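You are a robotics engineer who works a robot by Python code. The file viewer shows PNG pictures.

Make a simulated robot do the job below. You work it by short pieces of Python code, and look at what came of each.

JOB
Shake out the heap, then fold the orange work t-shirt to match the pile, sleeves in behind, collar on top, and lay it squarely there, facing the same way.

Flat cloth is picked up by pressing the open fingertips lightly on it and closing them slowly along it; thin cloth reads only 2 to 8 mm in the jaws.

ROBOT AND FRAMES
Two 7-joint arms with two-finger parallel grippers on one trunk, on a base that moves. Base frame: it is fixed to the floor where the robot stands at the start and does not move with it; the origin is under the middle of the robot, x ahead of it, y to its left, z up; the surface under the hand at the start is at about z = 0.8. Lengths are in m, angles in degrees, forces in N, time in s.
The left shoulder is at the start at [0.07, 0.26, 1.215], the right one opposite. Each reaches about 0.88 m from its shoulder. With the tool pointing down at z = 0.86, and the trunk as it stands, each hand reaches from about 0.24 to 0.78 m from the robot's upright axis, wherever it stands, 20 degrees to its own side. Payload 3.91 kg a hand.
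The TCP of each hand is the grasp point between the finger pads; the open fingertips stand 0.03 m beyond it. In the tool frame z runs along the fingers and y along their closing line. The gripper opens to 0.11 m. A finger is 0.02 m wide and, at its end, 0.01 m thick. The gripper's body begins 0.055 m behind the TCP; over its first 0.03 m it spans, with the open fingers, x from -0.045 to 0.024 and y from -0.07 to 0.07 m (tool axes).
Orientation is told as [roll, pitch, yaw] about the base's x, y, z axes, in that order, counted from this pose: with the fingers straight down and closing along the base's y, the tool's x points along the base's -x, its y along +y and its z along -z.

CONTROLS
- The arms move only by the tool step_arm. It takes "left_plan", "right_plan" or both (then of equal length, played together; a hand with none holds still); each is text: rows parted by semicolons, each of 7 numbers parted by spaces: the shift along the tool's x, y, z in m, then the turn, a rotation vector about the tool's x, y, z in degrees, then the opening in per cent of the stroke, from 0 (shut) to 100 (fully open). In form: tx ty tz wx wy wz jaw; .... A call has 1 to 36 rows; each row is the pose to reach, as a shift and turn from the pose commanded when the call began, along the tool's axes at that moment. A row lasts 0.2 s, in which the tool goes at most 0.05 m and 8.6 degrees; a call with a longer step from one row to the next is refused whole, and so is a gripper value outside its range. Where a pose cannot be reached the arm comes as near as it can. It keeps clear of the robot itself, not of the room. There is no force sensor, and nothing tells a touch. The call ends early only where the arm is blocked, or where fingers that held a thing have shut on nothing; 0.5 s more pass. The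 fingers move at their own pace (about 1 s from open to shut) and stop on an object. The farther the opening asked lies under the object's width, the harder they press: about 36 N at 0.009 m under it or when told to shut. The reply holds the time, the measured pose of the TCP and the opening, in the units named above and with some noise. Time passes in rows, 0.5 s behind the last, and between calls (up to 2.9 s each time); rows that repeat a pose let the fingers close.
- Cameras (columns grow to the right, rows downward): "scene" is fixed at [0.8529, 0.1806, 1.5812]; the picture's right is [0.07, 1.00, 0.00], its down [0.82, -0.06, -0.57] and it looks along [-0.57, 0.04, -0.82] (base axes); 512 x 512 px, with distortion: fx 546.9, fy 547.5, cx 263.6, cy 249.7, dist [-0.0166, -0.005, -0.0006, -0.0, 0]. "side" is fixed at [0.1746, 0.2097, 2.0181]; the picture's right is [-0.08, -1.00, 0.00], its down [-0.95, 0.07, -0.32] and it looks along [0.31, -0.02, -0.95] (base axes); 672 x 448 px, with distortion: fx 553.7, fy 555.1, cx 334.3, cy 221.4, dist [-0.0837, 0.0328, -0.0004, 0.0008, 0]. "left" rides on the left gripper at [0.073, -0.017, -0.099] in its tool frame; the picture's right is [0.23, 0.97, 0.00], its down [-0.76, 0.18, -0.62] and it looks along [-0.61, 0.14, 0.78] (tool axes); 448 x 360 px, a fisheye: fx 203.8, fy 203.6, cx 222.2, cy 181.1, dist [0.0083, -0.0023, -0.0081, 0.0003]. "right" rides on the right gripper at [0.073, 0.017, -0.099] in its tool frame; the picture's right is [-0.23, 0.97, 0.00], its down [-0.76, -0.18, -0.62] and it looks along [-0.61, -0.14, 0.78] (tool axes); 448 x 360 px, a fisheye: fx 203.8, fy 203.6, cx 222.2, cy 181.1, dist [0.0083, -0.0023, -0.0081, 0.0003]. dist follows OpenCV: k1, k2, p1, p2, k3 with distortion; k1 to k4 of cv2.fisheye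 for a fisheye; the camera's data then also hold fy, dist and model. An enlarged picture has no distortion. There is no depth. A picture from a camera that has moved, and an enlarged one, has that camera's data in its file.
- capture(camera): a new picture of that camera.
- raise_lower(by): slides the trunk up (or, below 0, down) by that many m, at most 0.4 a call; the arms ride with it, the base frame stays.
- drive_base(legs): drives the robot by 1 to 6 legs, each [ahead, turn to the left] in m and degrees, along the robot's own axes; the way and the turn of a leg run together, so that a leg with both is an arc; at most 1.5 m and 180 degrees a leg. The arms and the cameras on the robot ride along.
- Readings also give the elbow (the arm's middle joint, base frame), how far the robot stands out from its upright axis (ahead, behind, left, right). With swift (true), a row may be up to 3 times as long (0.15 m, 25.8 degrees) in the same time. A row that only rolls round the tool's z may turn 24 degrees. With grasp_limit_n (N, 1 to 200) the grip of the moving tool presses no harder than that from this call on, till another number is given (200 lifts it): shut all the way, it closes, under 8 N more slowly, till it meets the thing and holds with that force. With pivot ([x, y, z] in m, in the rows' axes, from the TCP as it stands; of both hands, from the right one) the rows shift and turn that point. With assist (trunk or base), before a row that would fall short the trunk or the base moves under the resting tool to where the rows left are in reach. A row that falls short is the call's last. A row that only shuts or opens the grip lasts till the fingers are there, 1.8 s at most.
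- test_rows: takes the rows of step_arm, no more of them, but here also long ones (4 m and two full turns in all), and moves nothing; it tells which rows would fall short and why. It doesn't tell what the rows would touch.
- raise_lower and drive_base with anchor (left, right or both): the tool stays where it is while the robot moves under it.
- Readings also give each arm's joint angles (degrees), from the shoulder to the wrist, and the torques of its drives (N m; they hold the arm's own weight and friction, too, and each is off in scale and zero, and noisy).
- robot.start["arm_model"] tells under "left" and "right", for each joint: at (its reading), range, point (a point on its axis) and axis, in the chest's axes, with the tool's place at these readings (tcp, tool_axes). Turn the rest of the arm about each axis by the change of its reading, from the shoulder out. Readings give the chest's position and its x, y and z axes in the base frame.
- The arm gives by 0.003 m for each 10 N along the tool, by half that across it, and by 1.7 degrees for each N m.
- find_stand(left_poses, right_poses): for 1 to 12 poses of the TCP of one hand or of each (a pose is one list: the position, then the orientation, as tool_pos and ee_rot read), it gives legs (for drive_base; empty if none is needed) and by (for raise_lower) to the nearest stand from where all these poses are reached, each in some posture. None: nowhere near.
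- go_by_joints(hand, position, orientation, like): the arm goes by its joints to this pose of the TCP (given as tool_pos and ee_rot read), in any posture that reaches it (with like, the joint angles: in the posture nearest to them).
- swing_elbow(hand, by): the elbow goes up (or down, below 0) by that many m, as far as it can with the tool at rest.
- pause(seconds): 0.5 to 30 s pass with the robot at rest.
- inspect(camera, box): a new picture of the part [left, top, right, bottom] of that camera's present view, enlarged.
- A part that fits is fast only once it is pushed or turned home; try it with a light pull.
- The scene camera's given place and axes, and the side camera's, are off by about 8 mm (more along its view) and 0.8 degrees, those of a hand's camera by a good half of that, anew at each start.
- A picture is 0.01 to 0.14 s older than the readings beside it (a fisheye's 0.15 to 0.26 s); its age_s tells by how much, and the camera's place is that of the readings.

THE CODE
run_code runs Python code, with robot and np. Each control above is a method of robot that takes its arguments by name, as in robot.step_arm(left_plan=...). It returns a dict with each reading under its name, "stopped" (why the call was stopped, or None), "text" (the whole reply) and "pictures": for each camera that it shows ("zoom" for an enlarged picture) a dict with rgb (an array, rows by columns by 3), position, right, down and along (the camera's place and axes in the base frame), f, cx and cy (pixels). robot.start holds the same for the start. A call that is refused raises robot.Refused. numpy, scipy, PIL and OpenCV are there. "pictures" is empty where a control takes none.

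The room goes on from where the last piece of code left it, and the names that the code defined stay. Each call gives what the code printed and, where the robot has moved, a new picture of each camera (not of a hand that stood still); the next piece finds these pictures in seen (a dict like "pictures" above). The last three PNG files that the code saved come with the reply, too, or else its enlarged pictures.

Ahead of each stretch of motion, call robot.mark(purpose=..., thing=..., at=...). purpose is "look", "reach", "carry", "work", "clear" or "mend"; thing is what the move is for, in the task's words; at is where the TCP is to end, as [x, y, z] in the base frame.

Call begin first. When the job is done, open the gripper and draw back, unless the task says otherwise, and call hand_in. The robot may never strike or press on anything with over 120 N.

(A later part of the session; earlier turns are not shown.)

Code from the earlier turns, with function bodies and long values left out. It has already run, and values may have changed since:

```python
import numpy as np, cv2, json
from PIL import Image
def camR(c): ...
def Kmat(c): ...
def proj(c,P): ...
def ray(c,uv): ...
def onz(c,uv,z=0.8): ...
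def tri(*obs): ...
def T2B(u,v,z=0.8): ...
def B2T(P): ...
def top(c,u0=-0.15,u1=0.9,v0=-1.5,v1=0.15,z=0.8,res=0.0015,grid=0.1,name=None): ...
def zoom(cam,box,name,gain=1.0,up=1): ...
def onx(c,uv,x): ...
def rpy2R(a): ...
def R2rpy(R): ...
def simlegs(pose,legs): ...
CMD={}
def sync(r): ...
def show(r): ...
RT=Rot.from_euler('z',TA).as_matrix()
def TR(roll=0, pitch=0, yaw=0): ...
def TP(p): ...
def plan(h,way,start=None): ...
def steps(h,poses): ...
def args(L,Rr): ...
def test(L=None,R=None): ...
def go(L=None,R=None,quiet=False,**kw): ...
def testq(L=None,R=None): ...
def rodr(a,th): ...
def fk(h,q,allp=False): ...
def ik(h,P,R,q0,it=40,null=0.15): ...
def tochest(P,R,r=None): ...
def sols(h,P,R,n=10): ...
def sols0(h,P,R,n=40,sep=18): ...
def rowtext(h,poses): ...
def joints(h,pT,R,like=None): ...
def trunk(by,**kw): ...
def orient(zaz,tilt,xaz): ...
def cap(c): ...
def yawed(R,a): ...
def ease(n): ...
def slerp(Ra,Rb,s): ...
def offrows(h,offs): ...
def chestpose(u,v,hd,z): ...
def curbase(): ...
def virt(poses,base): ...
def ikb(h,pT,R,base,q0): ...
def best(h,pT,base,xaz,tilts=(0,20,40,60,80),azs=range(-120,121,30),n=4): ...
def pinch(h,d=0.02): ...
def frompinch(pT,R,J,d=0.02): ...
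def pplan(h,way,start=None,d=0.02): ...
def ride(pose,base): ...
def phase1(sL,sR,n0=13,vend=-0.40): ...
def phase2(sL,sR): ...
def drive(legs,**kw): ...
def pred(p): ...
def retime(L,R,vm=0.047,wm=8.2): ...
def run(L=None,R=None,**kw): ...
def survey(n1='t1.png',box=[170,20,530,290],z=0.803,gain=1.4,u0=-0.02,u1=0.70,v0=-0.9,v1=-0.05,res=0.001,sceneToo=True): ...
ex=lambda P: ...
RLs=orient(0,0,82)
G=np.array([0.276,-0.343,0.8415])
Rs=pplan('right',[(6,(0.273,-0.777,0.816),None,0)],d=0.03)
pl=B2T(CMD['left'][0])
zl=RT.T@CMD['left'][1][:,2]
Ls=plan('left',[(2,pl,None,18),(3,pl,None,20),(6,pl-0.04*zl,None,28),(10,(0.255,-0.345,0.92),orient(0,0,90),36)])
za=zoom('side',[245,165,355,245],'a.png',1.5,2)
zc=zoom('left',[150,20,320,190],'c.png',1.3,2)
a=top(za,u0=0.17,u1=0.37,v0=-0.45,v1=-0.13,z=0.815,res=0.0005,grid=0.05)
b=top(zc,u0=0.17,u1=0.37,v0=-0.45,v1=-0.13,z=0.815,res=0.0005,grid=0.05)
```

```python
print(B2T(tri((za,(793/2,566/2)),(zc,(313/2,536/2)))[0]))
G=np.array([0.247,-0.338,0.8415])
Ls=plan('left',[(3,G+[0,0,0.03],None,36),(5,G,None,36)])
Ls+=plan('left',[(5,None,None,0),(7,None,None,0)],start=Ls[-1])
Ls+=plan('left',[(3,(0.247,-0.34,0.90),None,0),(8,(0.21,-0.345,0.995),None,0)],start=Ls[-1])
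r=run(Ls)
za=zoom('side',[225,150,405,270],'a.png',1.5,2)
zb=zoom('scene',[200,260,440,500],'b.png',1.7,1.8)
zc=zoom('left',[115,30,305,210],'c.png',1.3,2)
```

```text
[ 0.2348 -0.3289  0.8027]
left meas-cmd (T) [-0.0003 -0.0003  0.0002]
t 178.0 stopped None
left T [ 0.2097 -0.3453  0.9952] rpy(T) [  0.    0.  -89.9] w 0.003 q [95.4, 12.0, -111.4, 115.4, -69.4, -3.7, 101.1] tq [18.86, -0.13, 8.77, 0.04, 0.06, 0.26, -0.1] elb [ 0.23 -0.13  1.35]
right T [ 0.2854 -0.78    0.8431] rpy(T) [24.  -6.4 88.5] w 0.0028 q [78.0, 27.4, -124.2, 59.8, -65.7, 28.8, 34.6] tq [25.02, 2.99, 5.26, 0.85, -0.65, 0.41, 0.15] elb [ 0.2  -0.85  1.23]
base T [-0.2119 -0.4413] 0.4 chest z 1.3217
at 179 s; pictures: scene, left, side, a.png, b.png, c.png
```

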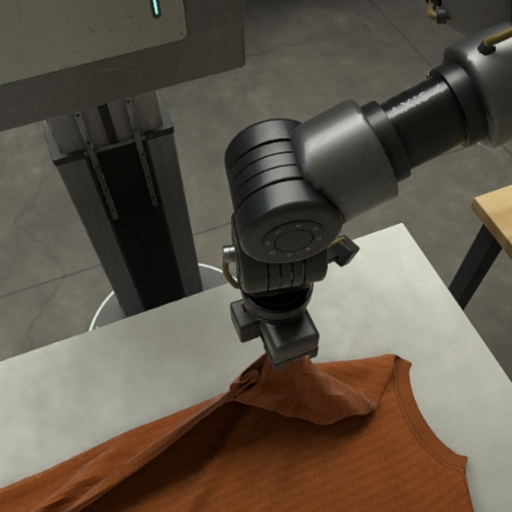

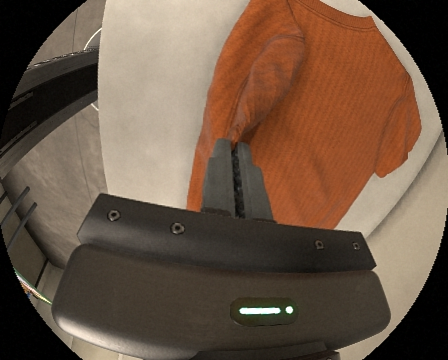

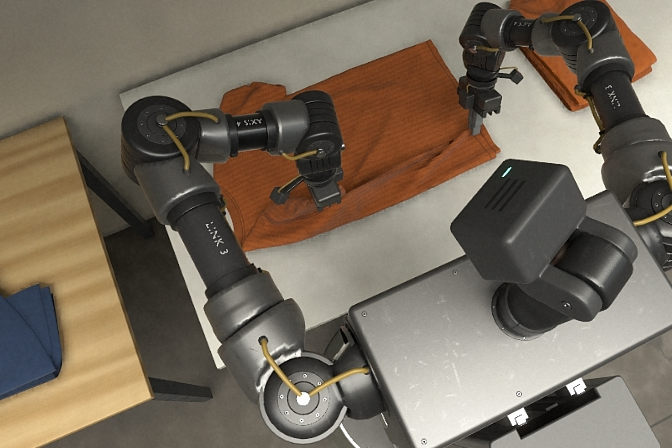

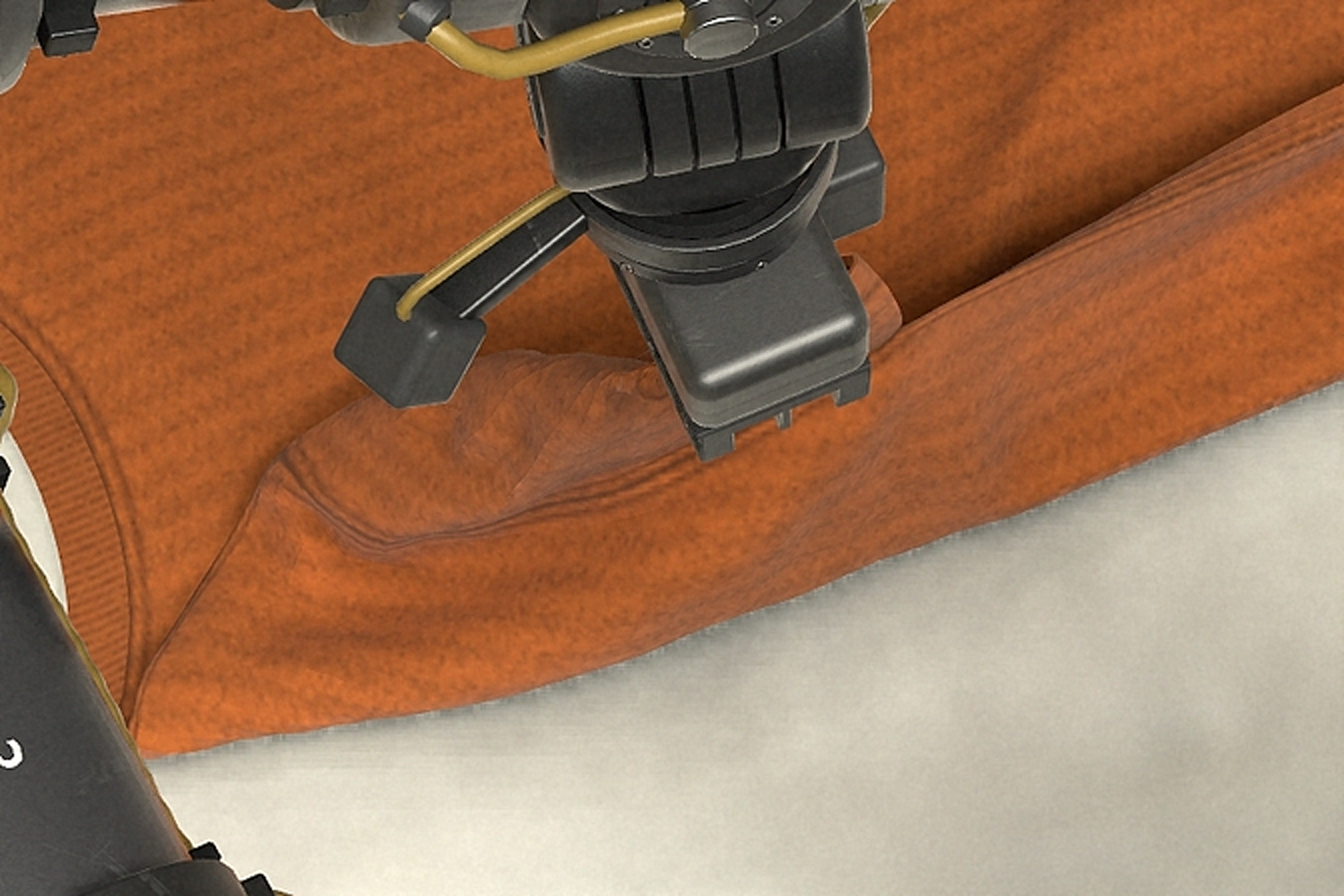

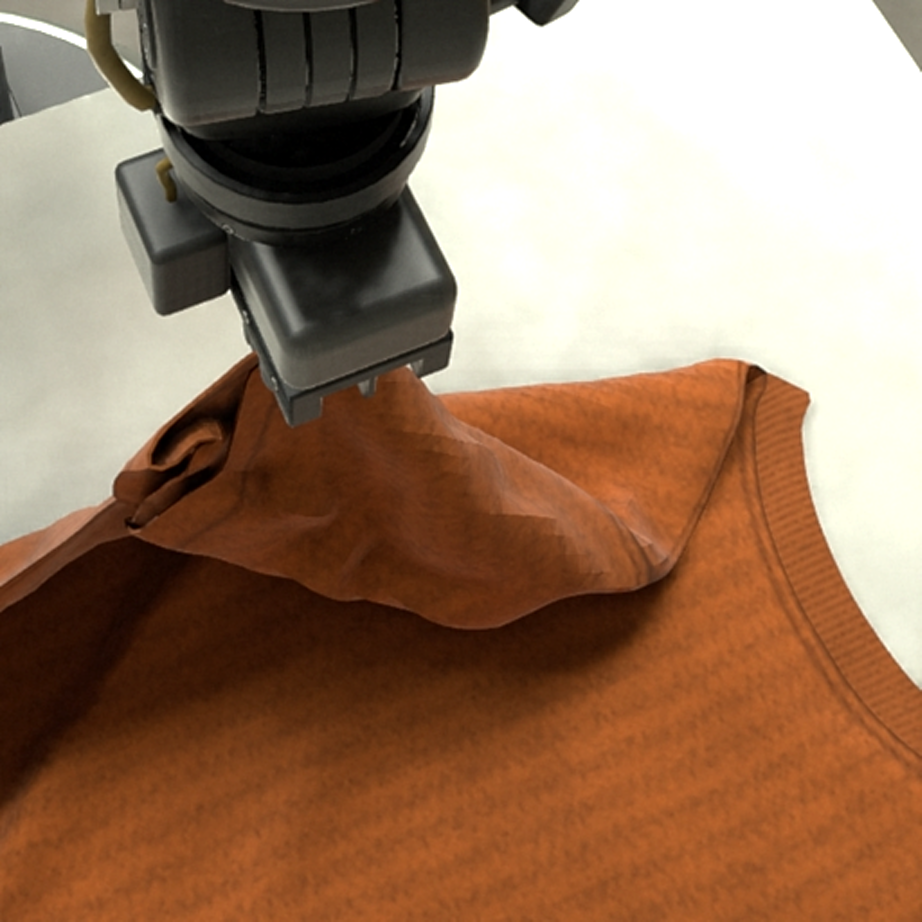

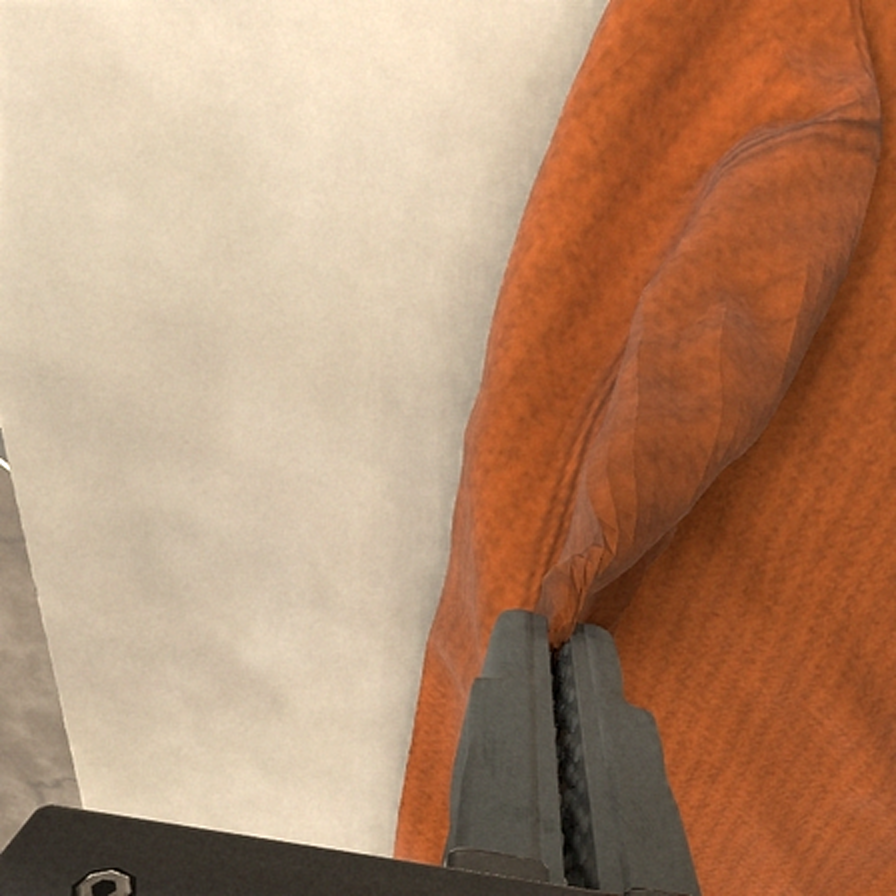

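```python
Ls=pplan('left',[(4,(0.125,-0.335,0.945),None,0),(8,(0.205,-0.34,0.96),None,0),(12,(0.30,-0.345,0.905),orient(195,10,88),0),(16,(0.350,-0.35,0.83),orient(200,17,88),0)],d=0.03)
Rs=pplan('right',[(4,(0.225,-0.775,0.858),None,0),(8,(0.235,-0.776,0.856),None,0),(12,(0.26,-0.777,0.835),None,0),(16,(0.273,-0.777,0.816),None,0)],d=0.03)
r=run(Ls,Rs)
if r:
    zs=survey(); zc=zoom('left',[75,10,305,210],'c.png',1.3,2)
```

```text
left meas-cmd (T) [-0.0007  0.0001  0.    ]
right meas-cmd (T) [-0.0002  0.0004  0.0003]
t 182.2 stopped None
left T [ 0.3575 -0.3469  0.8587] rpy(T) [-15.8  -6.3 -91.3] w 0.003 q [78.2, -6.1, -131.0, 38.2, -59.5, 37.7, 50.1] tq [23.65, -1.15, 5.31, -2.3, 0.05, 0.38, -0.02] elb [ 0.22 -0.24  1.23]
right T [ 0.285  -0.7798  0.8435] rpy(T) [24.1 -6.4 88.5] w 0.0028 q [77.2, 27.4, -123.0, 59.0, -66.7, 28.2, 33.7] tq [25.23, 3.34, 5.03, 1.08, -0.61, 0.3, 0.25] elb [ 0.2  -0.85  1.23]
base T [-0.2119 -0.4413] 0.4 chest z 1.3246
at 182 s; pictures: scene, left, side, t1.png, c.png
```

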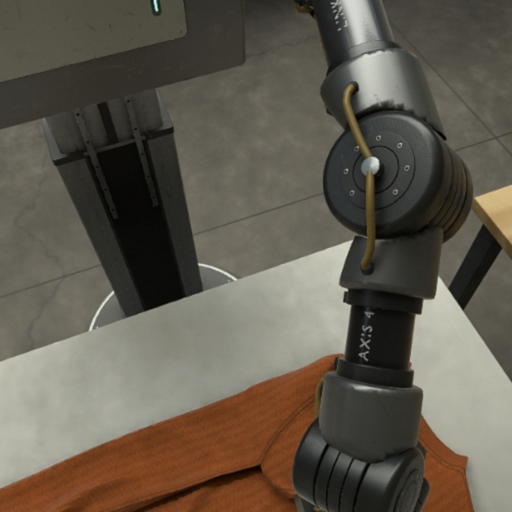

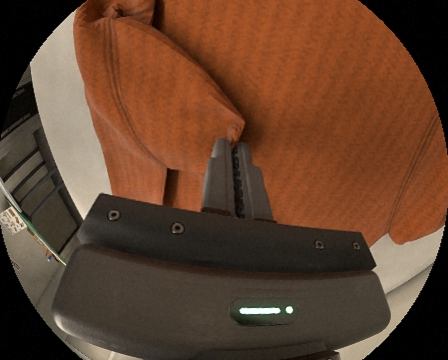

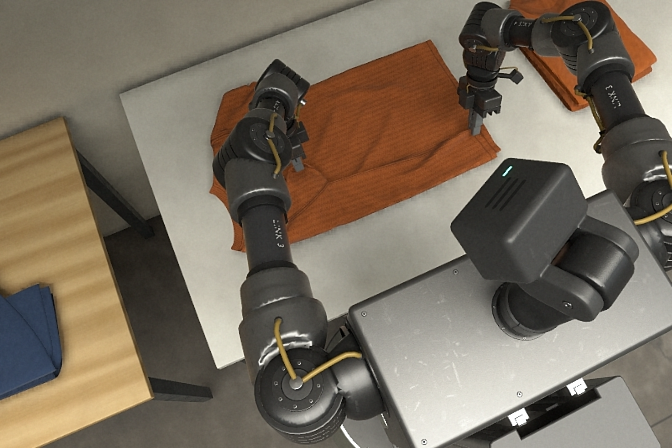

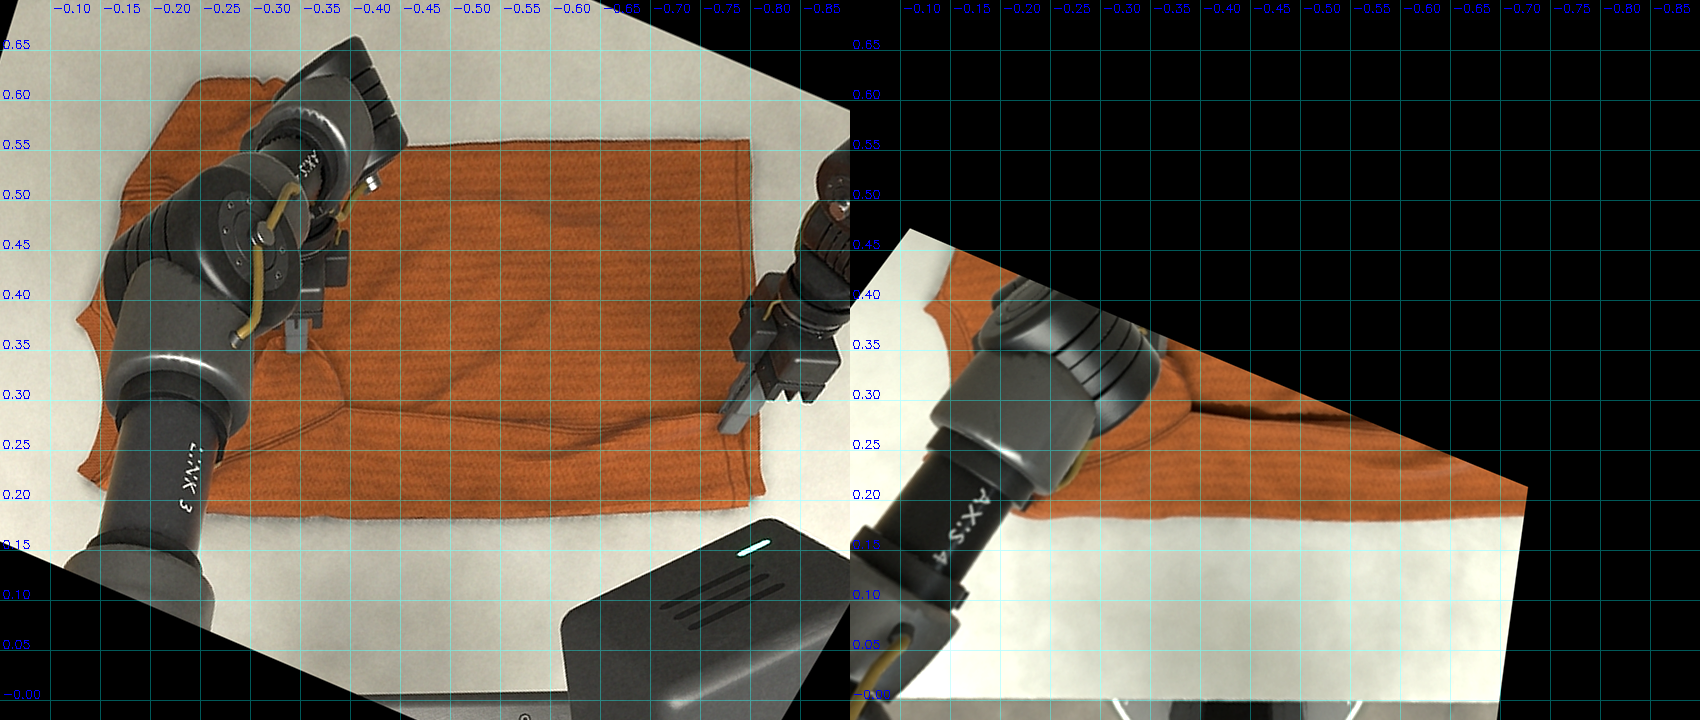

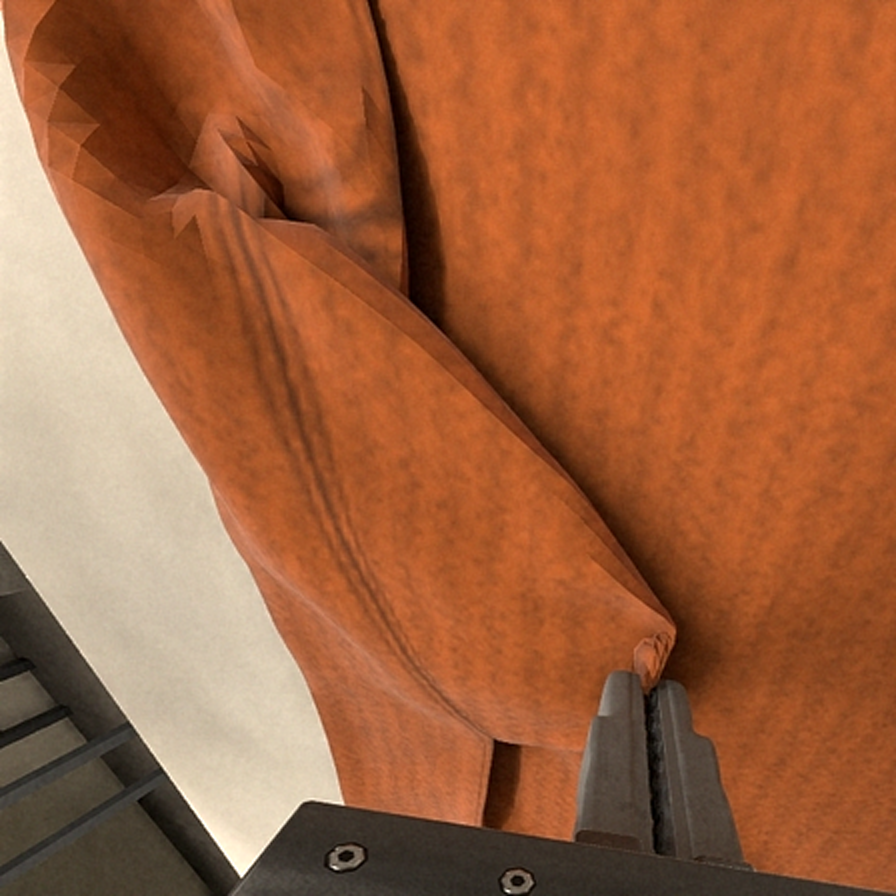

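```python
pl=B2T(CMD['left'][0]); zl=RT.T@CMD['left'][1][:,2]; pr=B2T(CMD['right'][0]); zr=RT.T@CMD['right'][1][:,2]
RLf,RRf=orient(0,0,90),orient(0,0,-90)
Ls=plan('left',[(1,pl+[0.003,0,-0.008],None,0),(3,pl+[0.005,0,-0.01],None,20),(4,pl+[0.005,0,-0.01],None,22),(7,pl+[0.025,0,0.018],orient(200,10,88),28),(14,(0.44,-0.25,1.12),RLf,40)])
Rs=plan('right',[(1,pr,None,0),(3,pr,None,20),(4,pr,None,22),(7,pr+[0.028,0,0.02],None,28),(14,(0.42,-0.765,1.12),RRf,40)])
robot.mark(purpose='reach',thing='far sleeve and hem corner of the orange work t-shirt',at=TP((0.61,-0.30,0.83)).tolist())
r=run(Ls,Rs)
if r: zs=survey(); zb=zoom('scene',[250,300,480,512],'b.png',1.7,1.8); zc=zoom('left',[110,0,330,200],'c.png',1.3,2)
```

```text
left meas-cmd (T) [-0.0006 -0.0002  0.0003]
right meas-cmd (T) [-0.0004  0.0005  0.0003]
t 186.0 stopped None
left T [ 0.4394 -0.2502  1.1203] rpy(T) [ -0.2  -0.1 -90.3] w 0.043 q [106.7, 9.2, -120.3, 58.7, -74.8, 28.4, 48.0] tq [24.3, -0.24, 6.87, -3.24, 0.07, 0.2, -0.09] elb [ 0.22 -0.14  1.42]
right T [ 0.4196 -0.7645  1.1203] rpy(T) [ 0.   0.1 90. ] w 0.0423 q [109.6, 27.4, -122.1, 70.2, -74.5, 23.9, 41.8] tq [26.8, 0.61, 7.62, -0.22, 0.12, 0.12, 0.19] elb [ 0.2  -0.85  1.43]
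base T [-0.212  -0.4412] 0.4 chest z 1.3243
at 186 s; pictures: scene, right, left, side, t1.png, b.png, c.png
```

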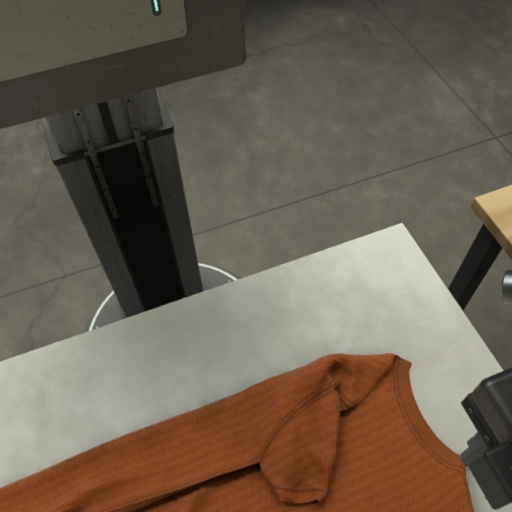

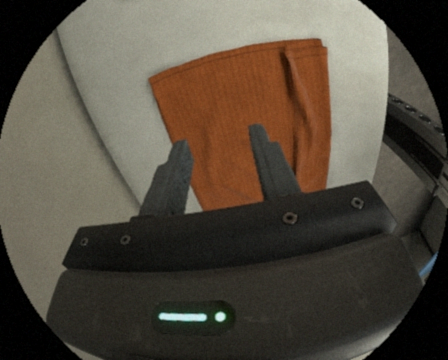

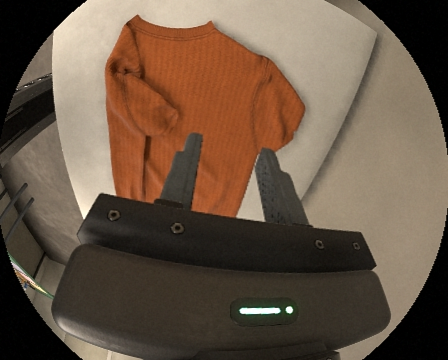

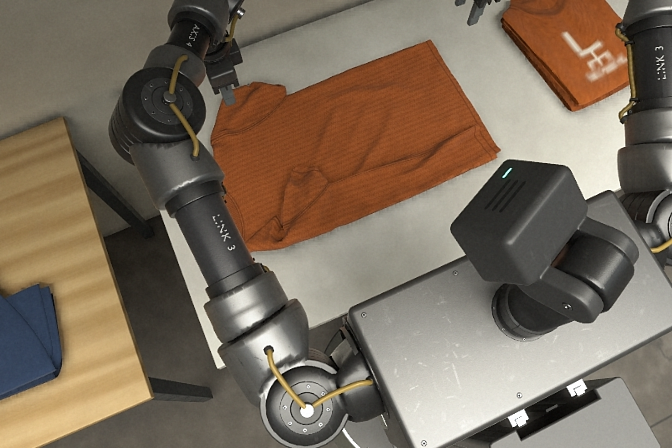

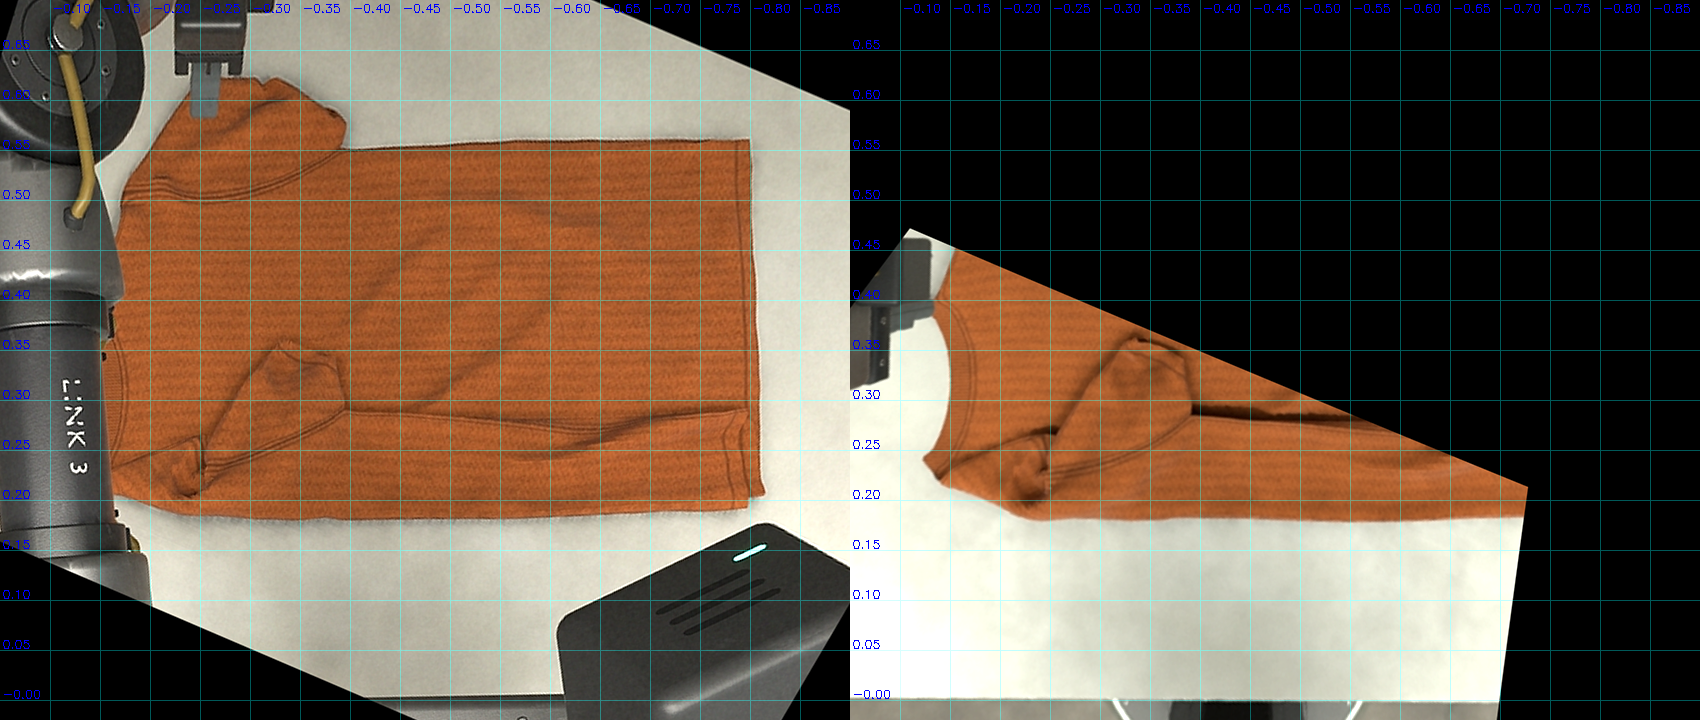

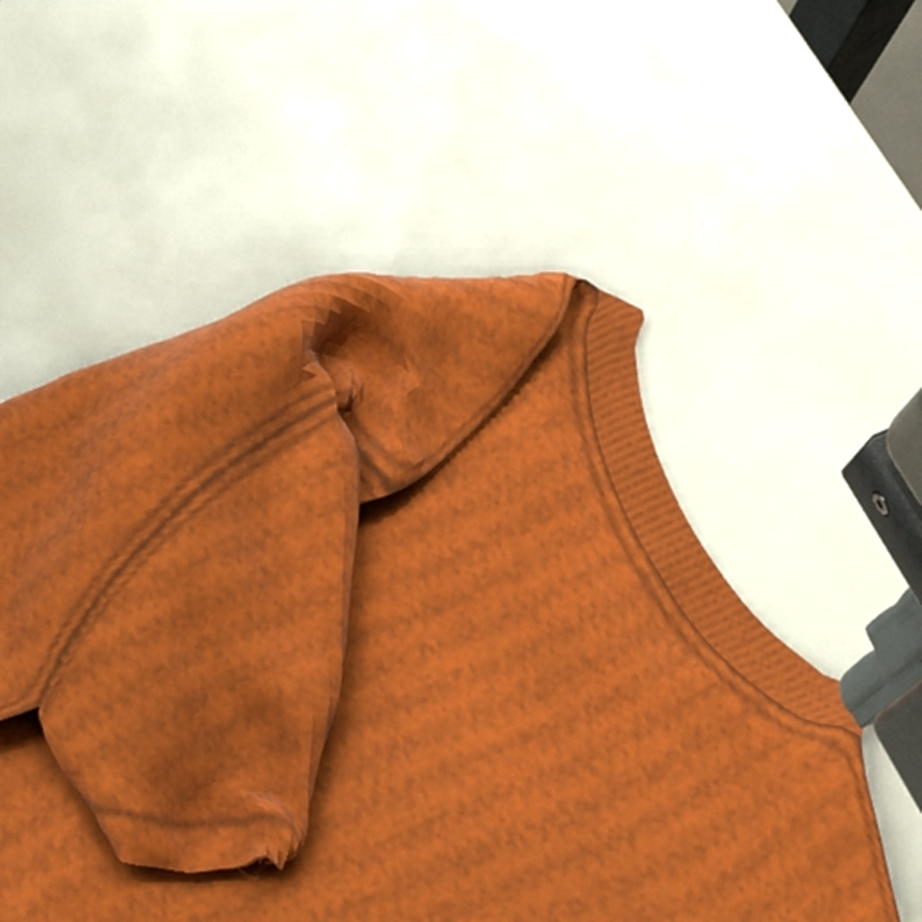

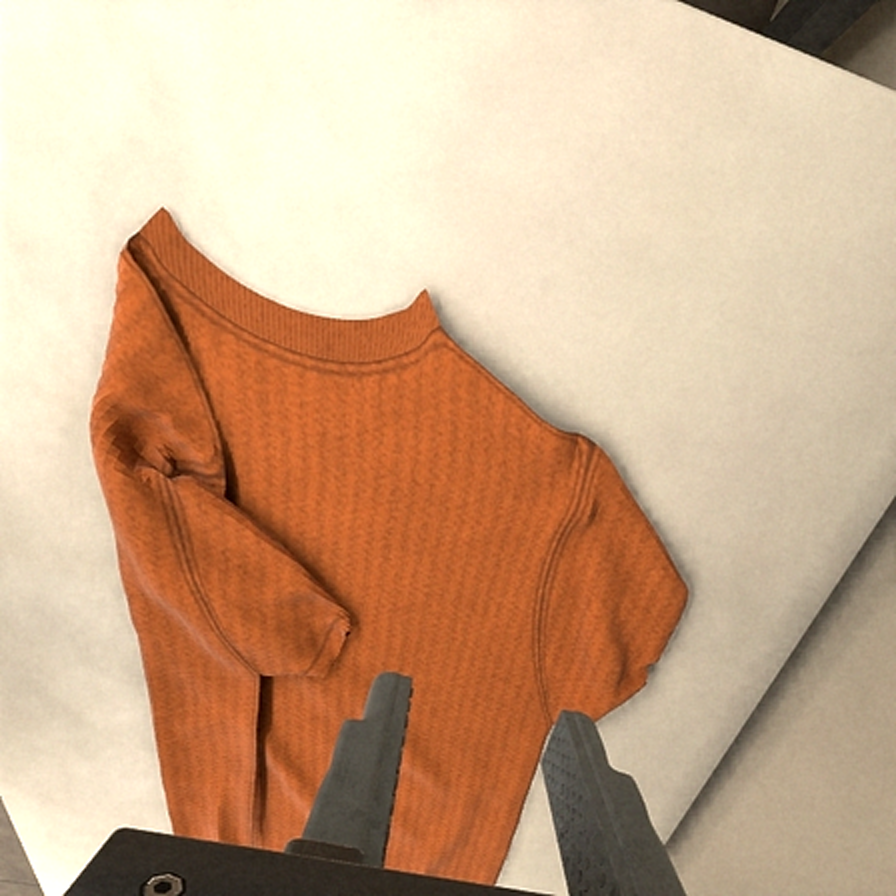

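```python
zc=zoom('left',[95,5,185,95],'c.png',1.3,2)
zb=zoom('scene',[310,335,420,445],'b.png',1.7,1.8)
a=top(zb,u0=0.16,u1=0.34,v0=-0.32,v1=-0.10,z=0.808,res=0.0004,grid=0.05)
b=top(zc,u0=0.16,u1=0.34,v0=-0.32,v1=-0.10,z=0.808,res=0.0004,grid=0.05)
Image.fromarray(np.clip(np.hstack([a*1.2,b])*1.35,0,255).astype(np.uint8)).save('t2.png')
```

```text
at 186 s; pictures: c.png, b.png, t2.png
```

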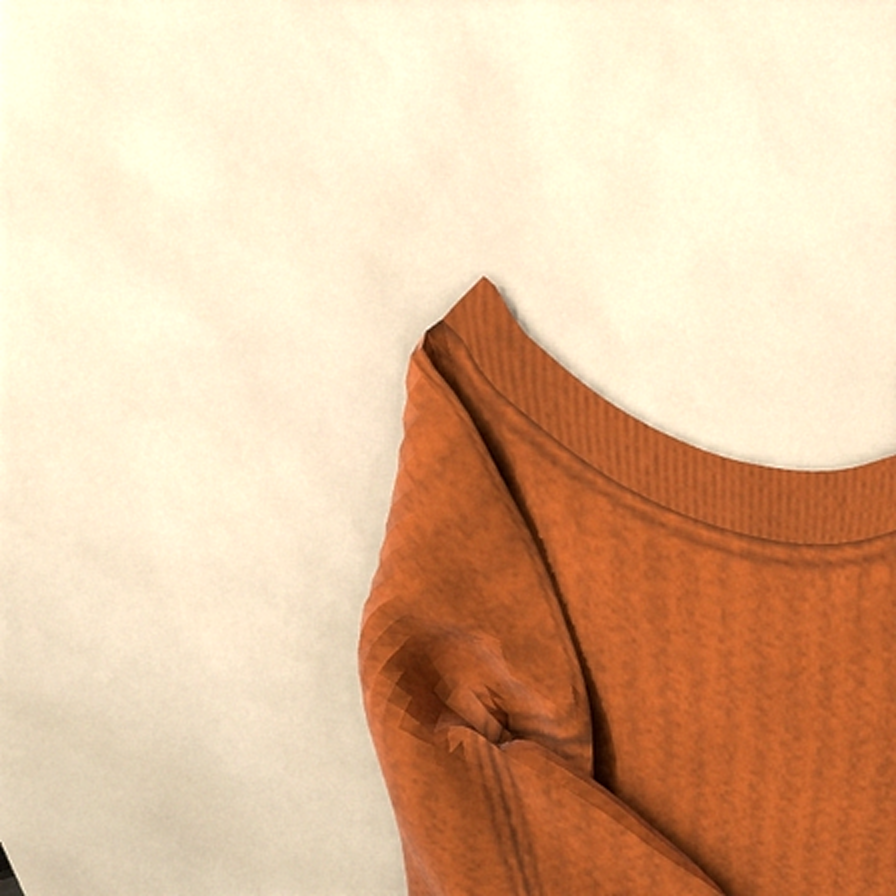

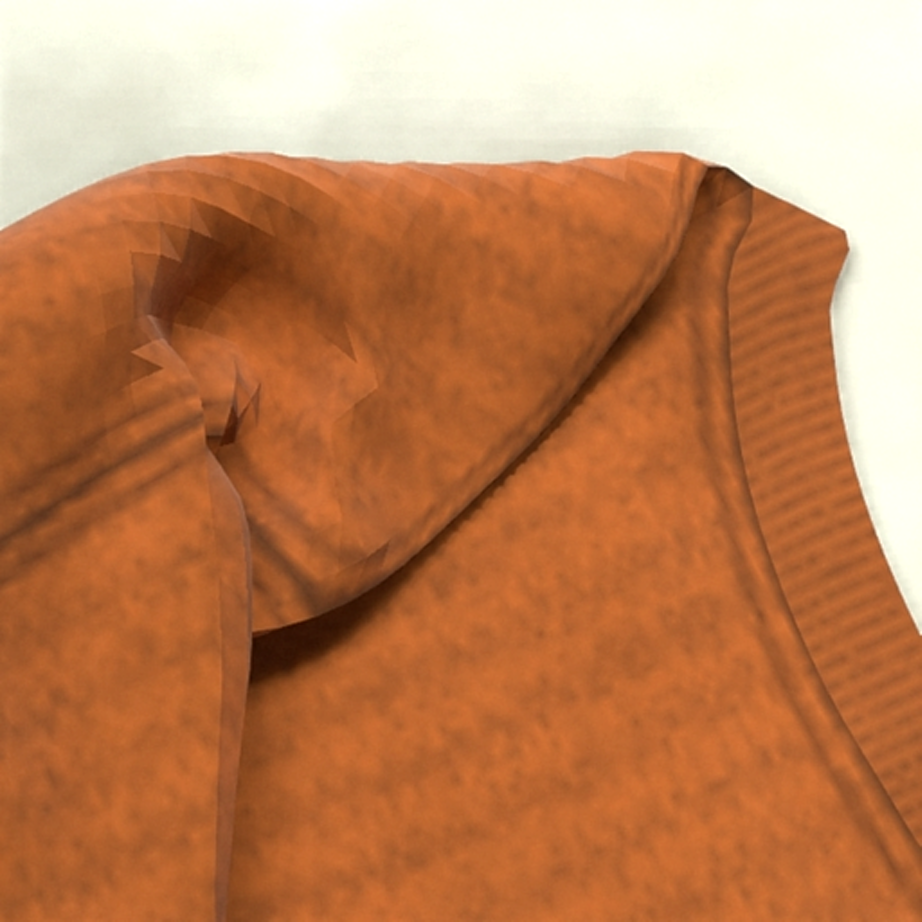

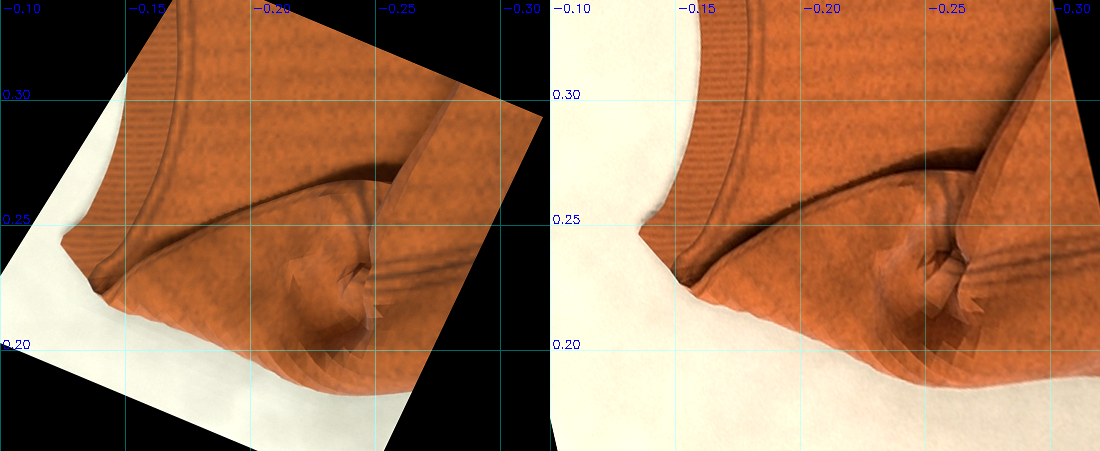

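```python
Ra=orient(0,0,102); G=np.array([0.263,-0.232,0.839])
Ls=plan('left',[(6,G+[0.01,0,0.06],Ra,38),(9,G,Ra,38)])
Ls+=plan('left',[(5,None,None,0),(7,None,None,0)],start=Ls[-1])
Ls+=plan('left',[(3,(0.245,-0.222,0.873),orient(0,0,108),0)],start=Ls[-1])
robot.mark(purpose='mend',thing='near shoulder corner of the orange work t-shirt (square it)',at=TP((0.23,-0.2,0.85)).tolist())
r=run(Ls)
if r: zc=zoom('left',[115,20,315,210],'c.png',1.3,2)
```

```text
left meas-cmd (T) [-0.0007 -0.0001 -0.0001]
t 191.9 stopped None
left T [ 0.2443 -0.2221  0.8729] rpy(T) [  0.2  -0.2 -72.1] w 0.0 q [81.2, 28.0, -117.7, 102.0, -60.0, -14.1, 89.5] tq [19.87, 0.66, 8.68, 1.51, 0.09, 0.26, -0.03] elb [ 0.2  -0.02  1.26]
right T [ 0.4198 -0.7643  1.1203] rpy(T) [ 0.1  0.1 90. ] w 0.0423 q [109.6, 27.4, -122.1, 70.2, -74.5, 23.8, 41.8] tq [27.38, 1.07, 7.73, -0.08, 0.01, 0.16, 0.21] elb [ 0.2  -0.85  1.43]
base T [-0.2119 -0.4413] 0.4 chest z 1.3248
at 192 s; pictures: scene, left, side, c.png
```

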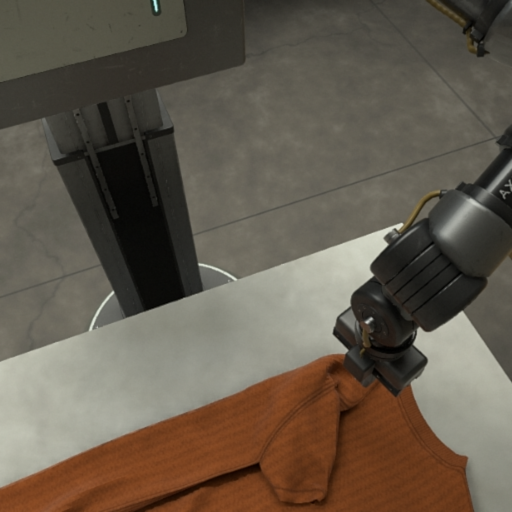

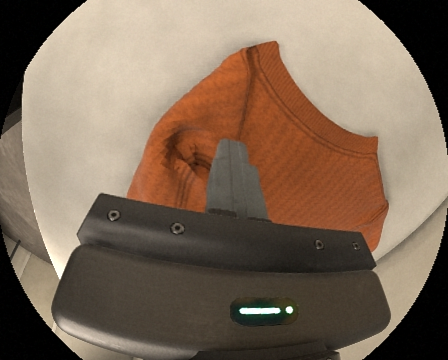

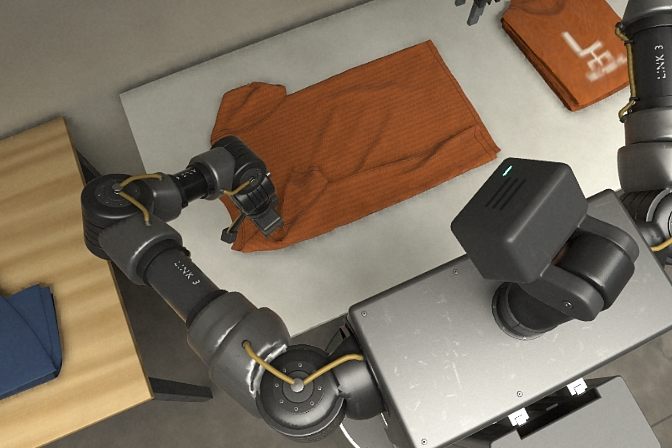

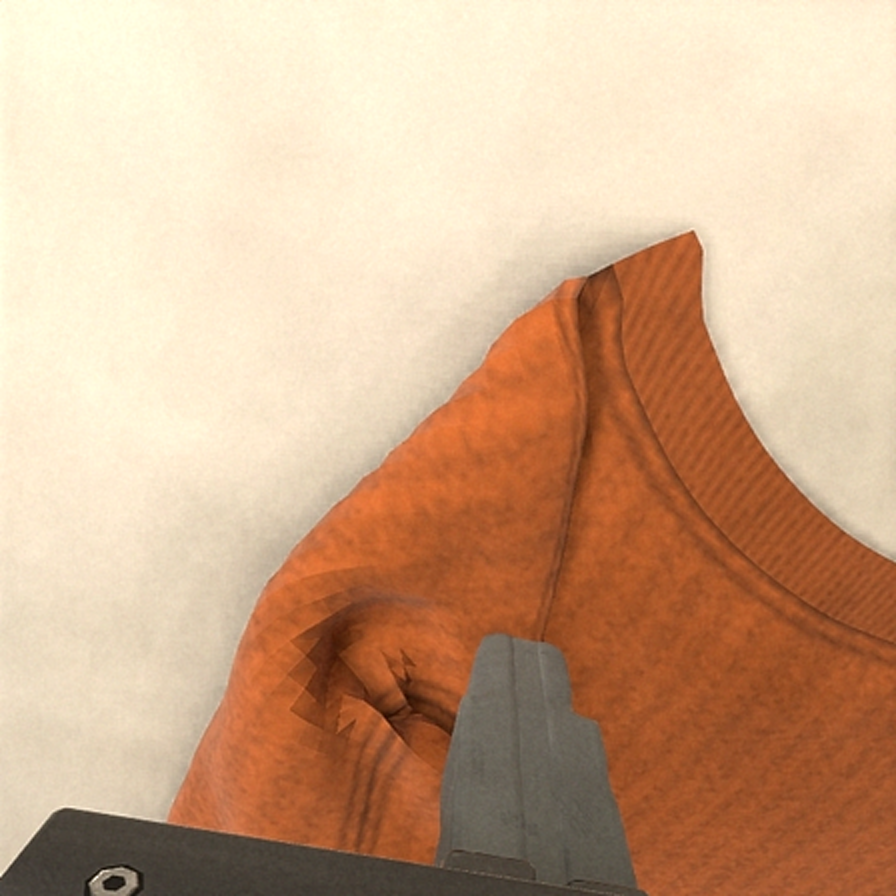

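```python
G=np.array([0.262,-0.232,0.834])
Ls=plan('left',[(3,G+[0,0,0.022],Ra,40),(4,G+[0,0,0.012],Ra,40),(6,G,Ra,40)])
Ls+=plan('left',[(6,None,None,0),(8,None,None,0)],start=Ls[-1])
Ls+=plan('left',[(3,(0.248,-0.224,0.866),orient(0,0,106),0)],start=Ls[-1])
r=run(Ls)
if r: zc=zoom('left',[115,20,315,210],'c.png',1.3,2); zb=zoom('scene',[280,320,450,470],'b.png',1.7,1.8)
```

```text
left meas-cmd (T) [-0.0012  0.0006 -0.0006]
t 202.1 stopped None
left T [ 0.2468 -0.2234  0.8654] rpy(T) [  0.   -0.2 -73.9] w 0.0025 q [80.5, 27.4, -118.0, 100.3, -59.1, -13.8, 86.5] tq [19.51, -0.17, 8.37, 1.07, 0.16, 0.24, -0.1] elb [ 0.19 -0.03  1.25]
right T [ 0.4198 -0.7642  1.1203] rpy(T) [ 0.1  0.1 90. ] w 0.0423 q [109.6, 27.4, -122.0, 70.2, -74.5, 23.8, 41.8] tq [27.3, 1.49, 7.43, 0.05, 0.02, 0.16, 0.23] elb [ 0.2  -0.85  1.43]
base T [-0.2119 -0.4413] 0.4 chest z 1.325
at 202 s; pictures: scene, left, side, c.png, b.png
```

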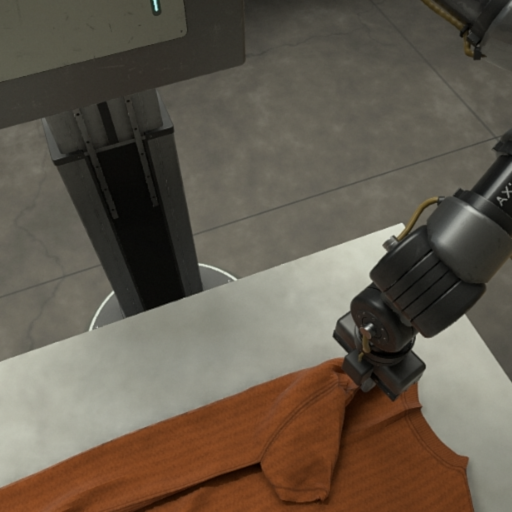

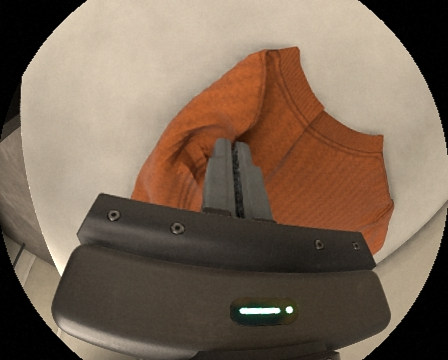

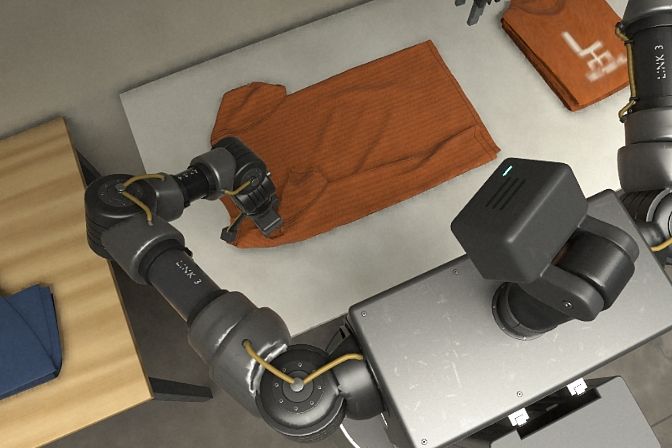

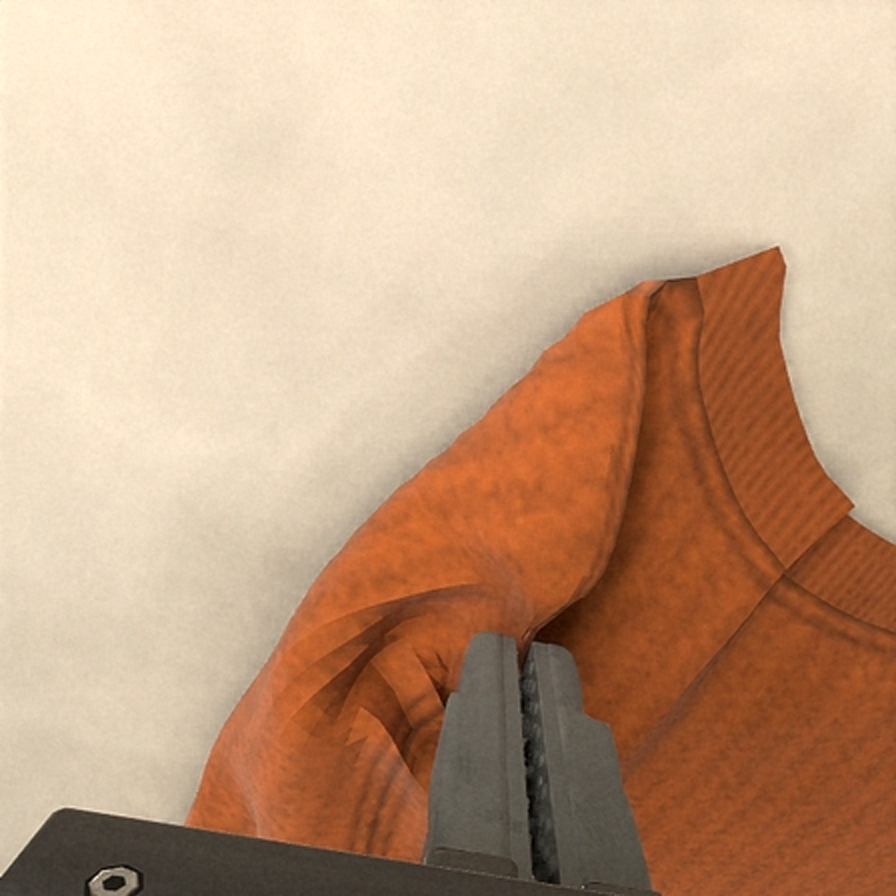

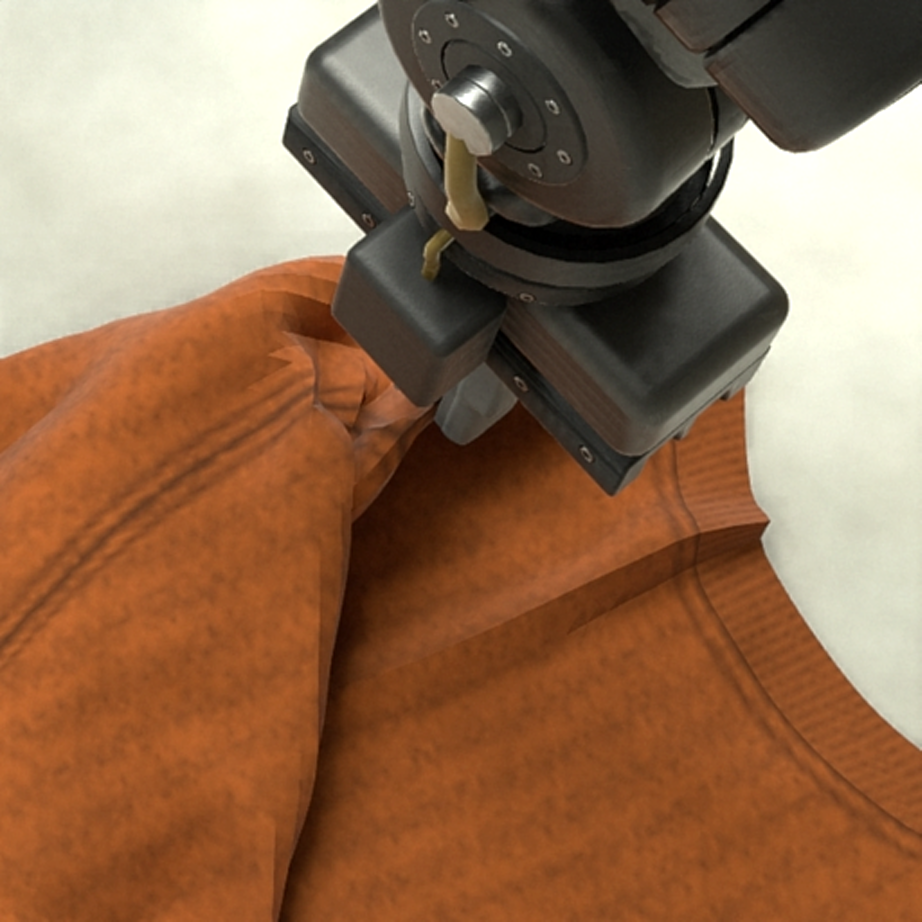

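```python
Ls=pplan('left',[(3,(0.20,-0.205,0.862),orient(0,0,108),0),(6,(0.153,-0.195,0.845),orient(0,0,100),0),(9,(0.19,-0.195,0.845),orient(200,8,112),0),(13,(0.224,-0.195,0.818),orient(220,24,125),0)],d=0.03)
r=run(Ls)
if r: zc=zoom('left',[85,0,315,210],'c.png',1.3,2); zs=survey()
```

```text
left meas-cmd (T) [-0.0002  0.0004  0.0006]
t 205.1 stopped None
left T [ 0.2331 -0.1868  0.846 ] rpy(T) [-23.7  -2.2 -54.5] w 0.0023 q [75.8, 34.2, -115.7, 84.9, -55.3, 15.0, 85.1] tq [19.22, 0.86, 7.86, 0.78, 0.11, 0.58, -0.08] elb [0.17 0.01 1.23]
right T [ 0.42   -0.7642  1.1203] rpy(T) [ 0.1  0.1 90. ] w 0.0423 q [109.6, 27.4, -122.0, 70.2, -74.5, 23.8, 41.8] tq [26.98, 1.21, 7.28, -0.42, 0.01, 0.24, 0.14] elb [ 0.2  -0.85  1.43]
base T [-0.2119 -0.4413] 0.4 chest z 1.3249
at 205 s; pictures: scene, left, side, c.png, t1.png
```

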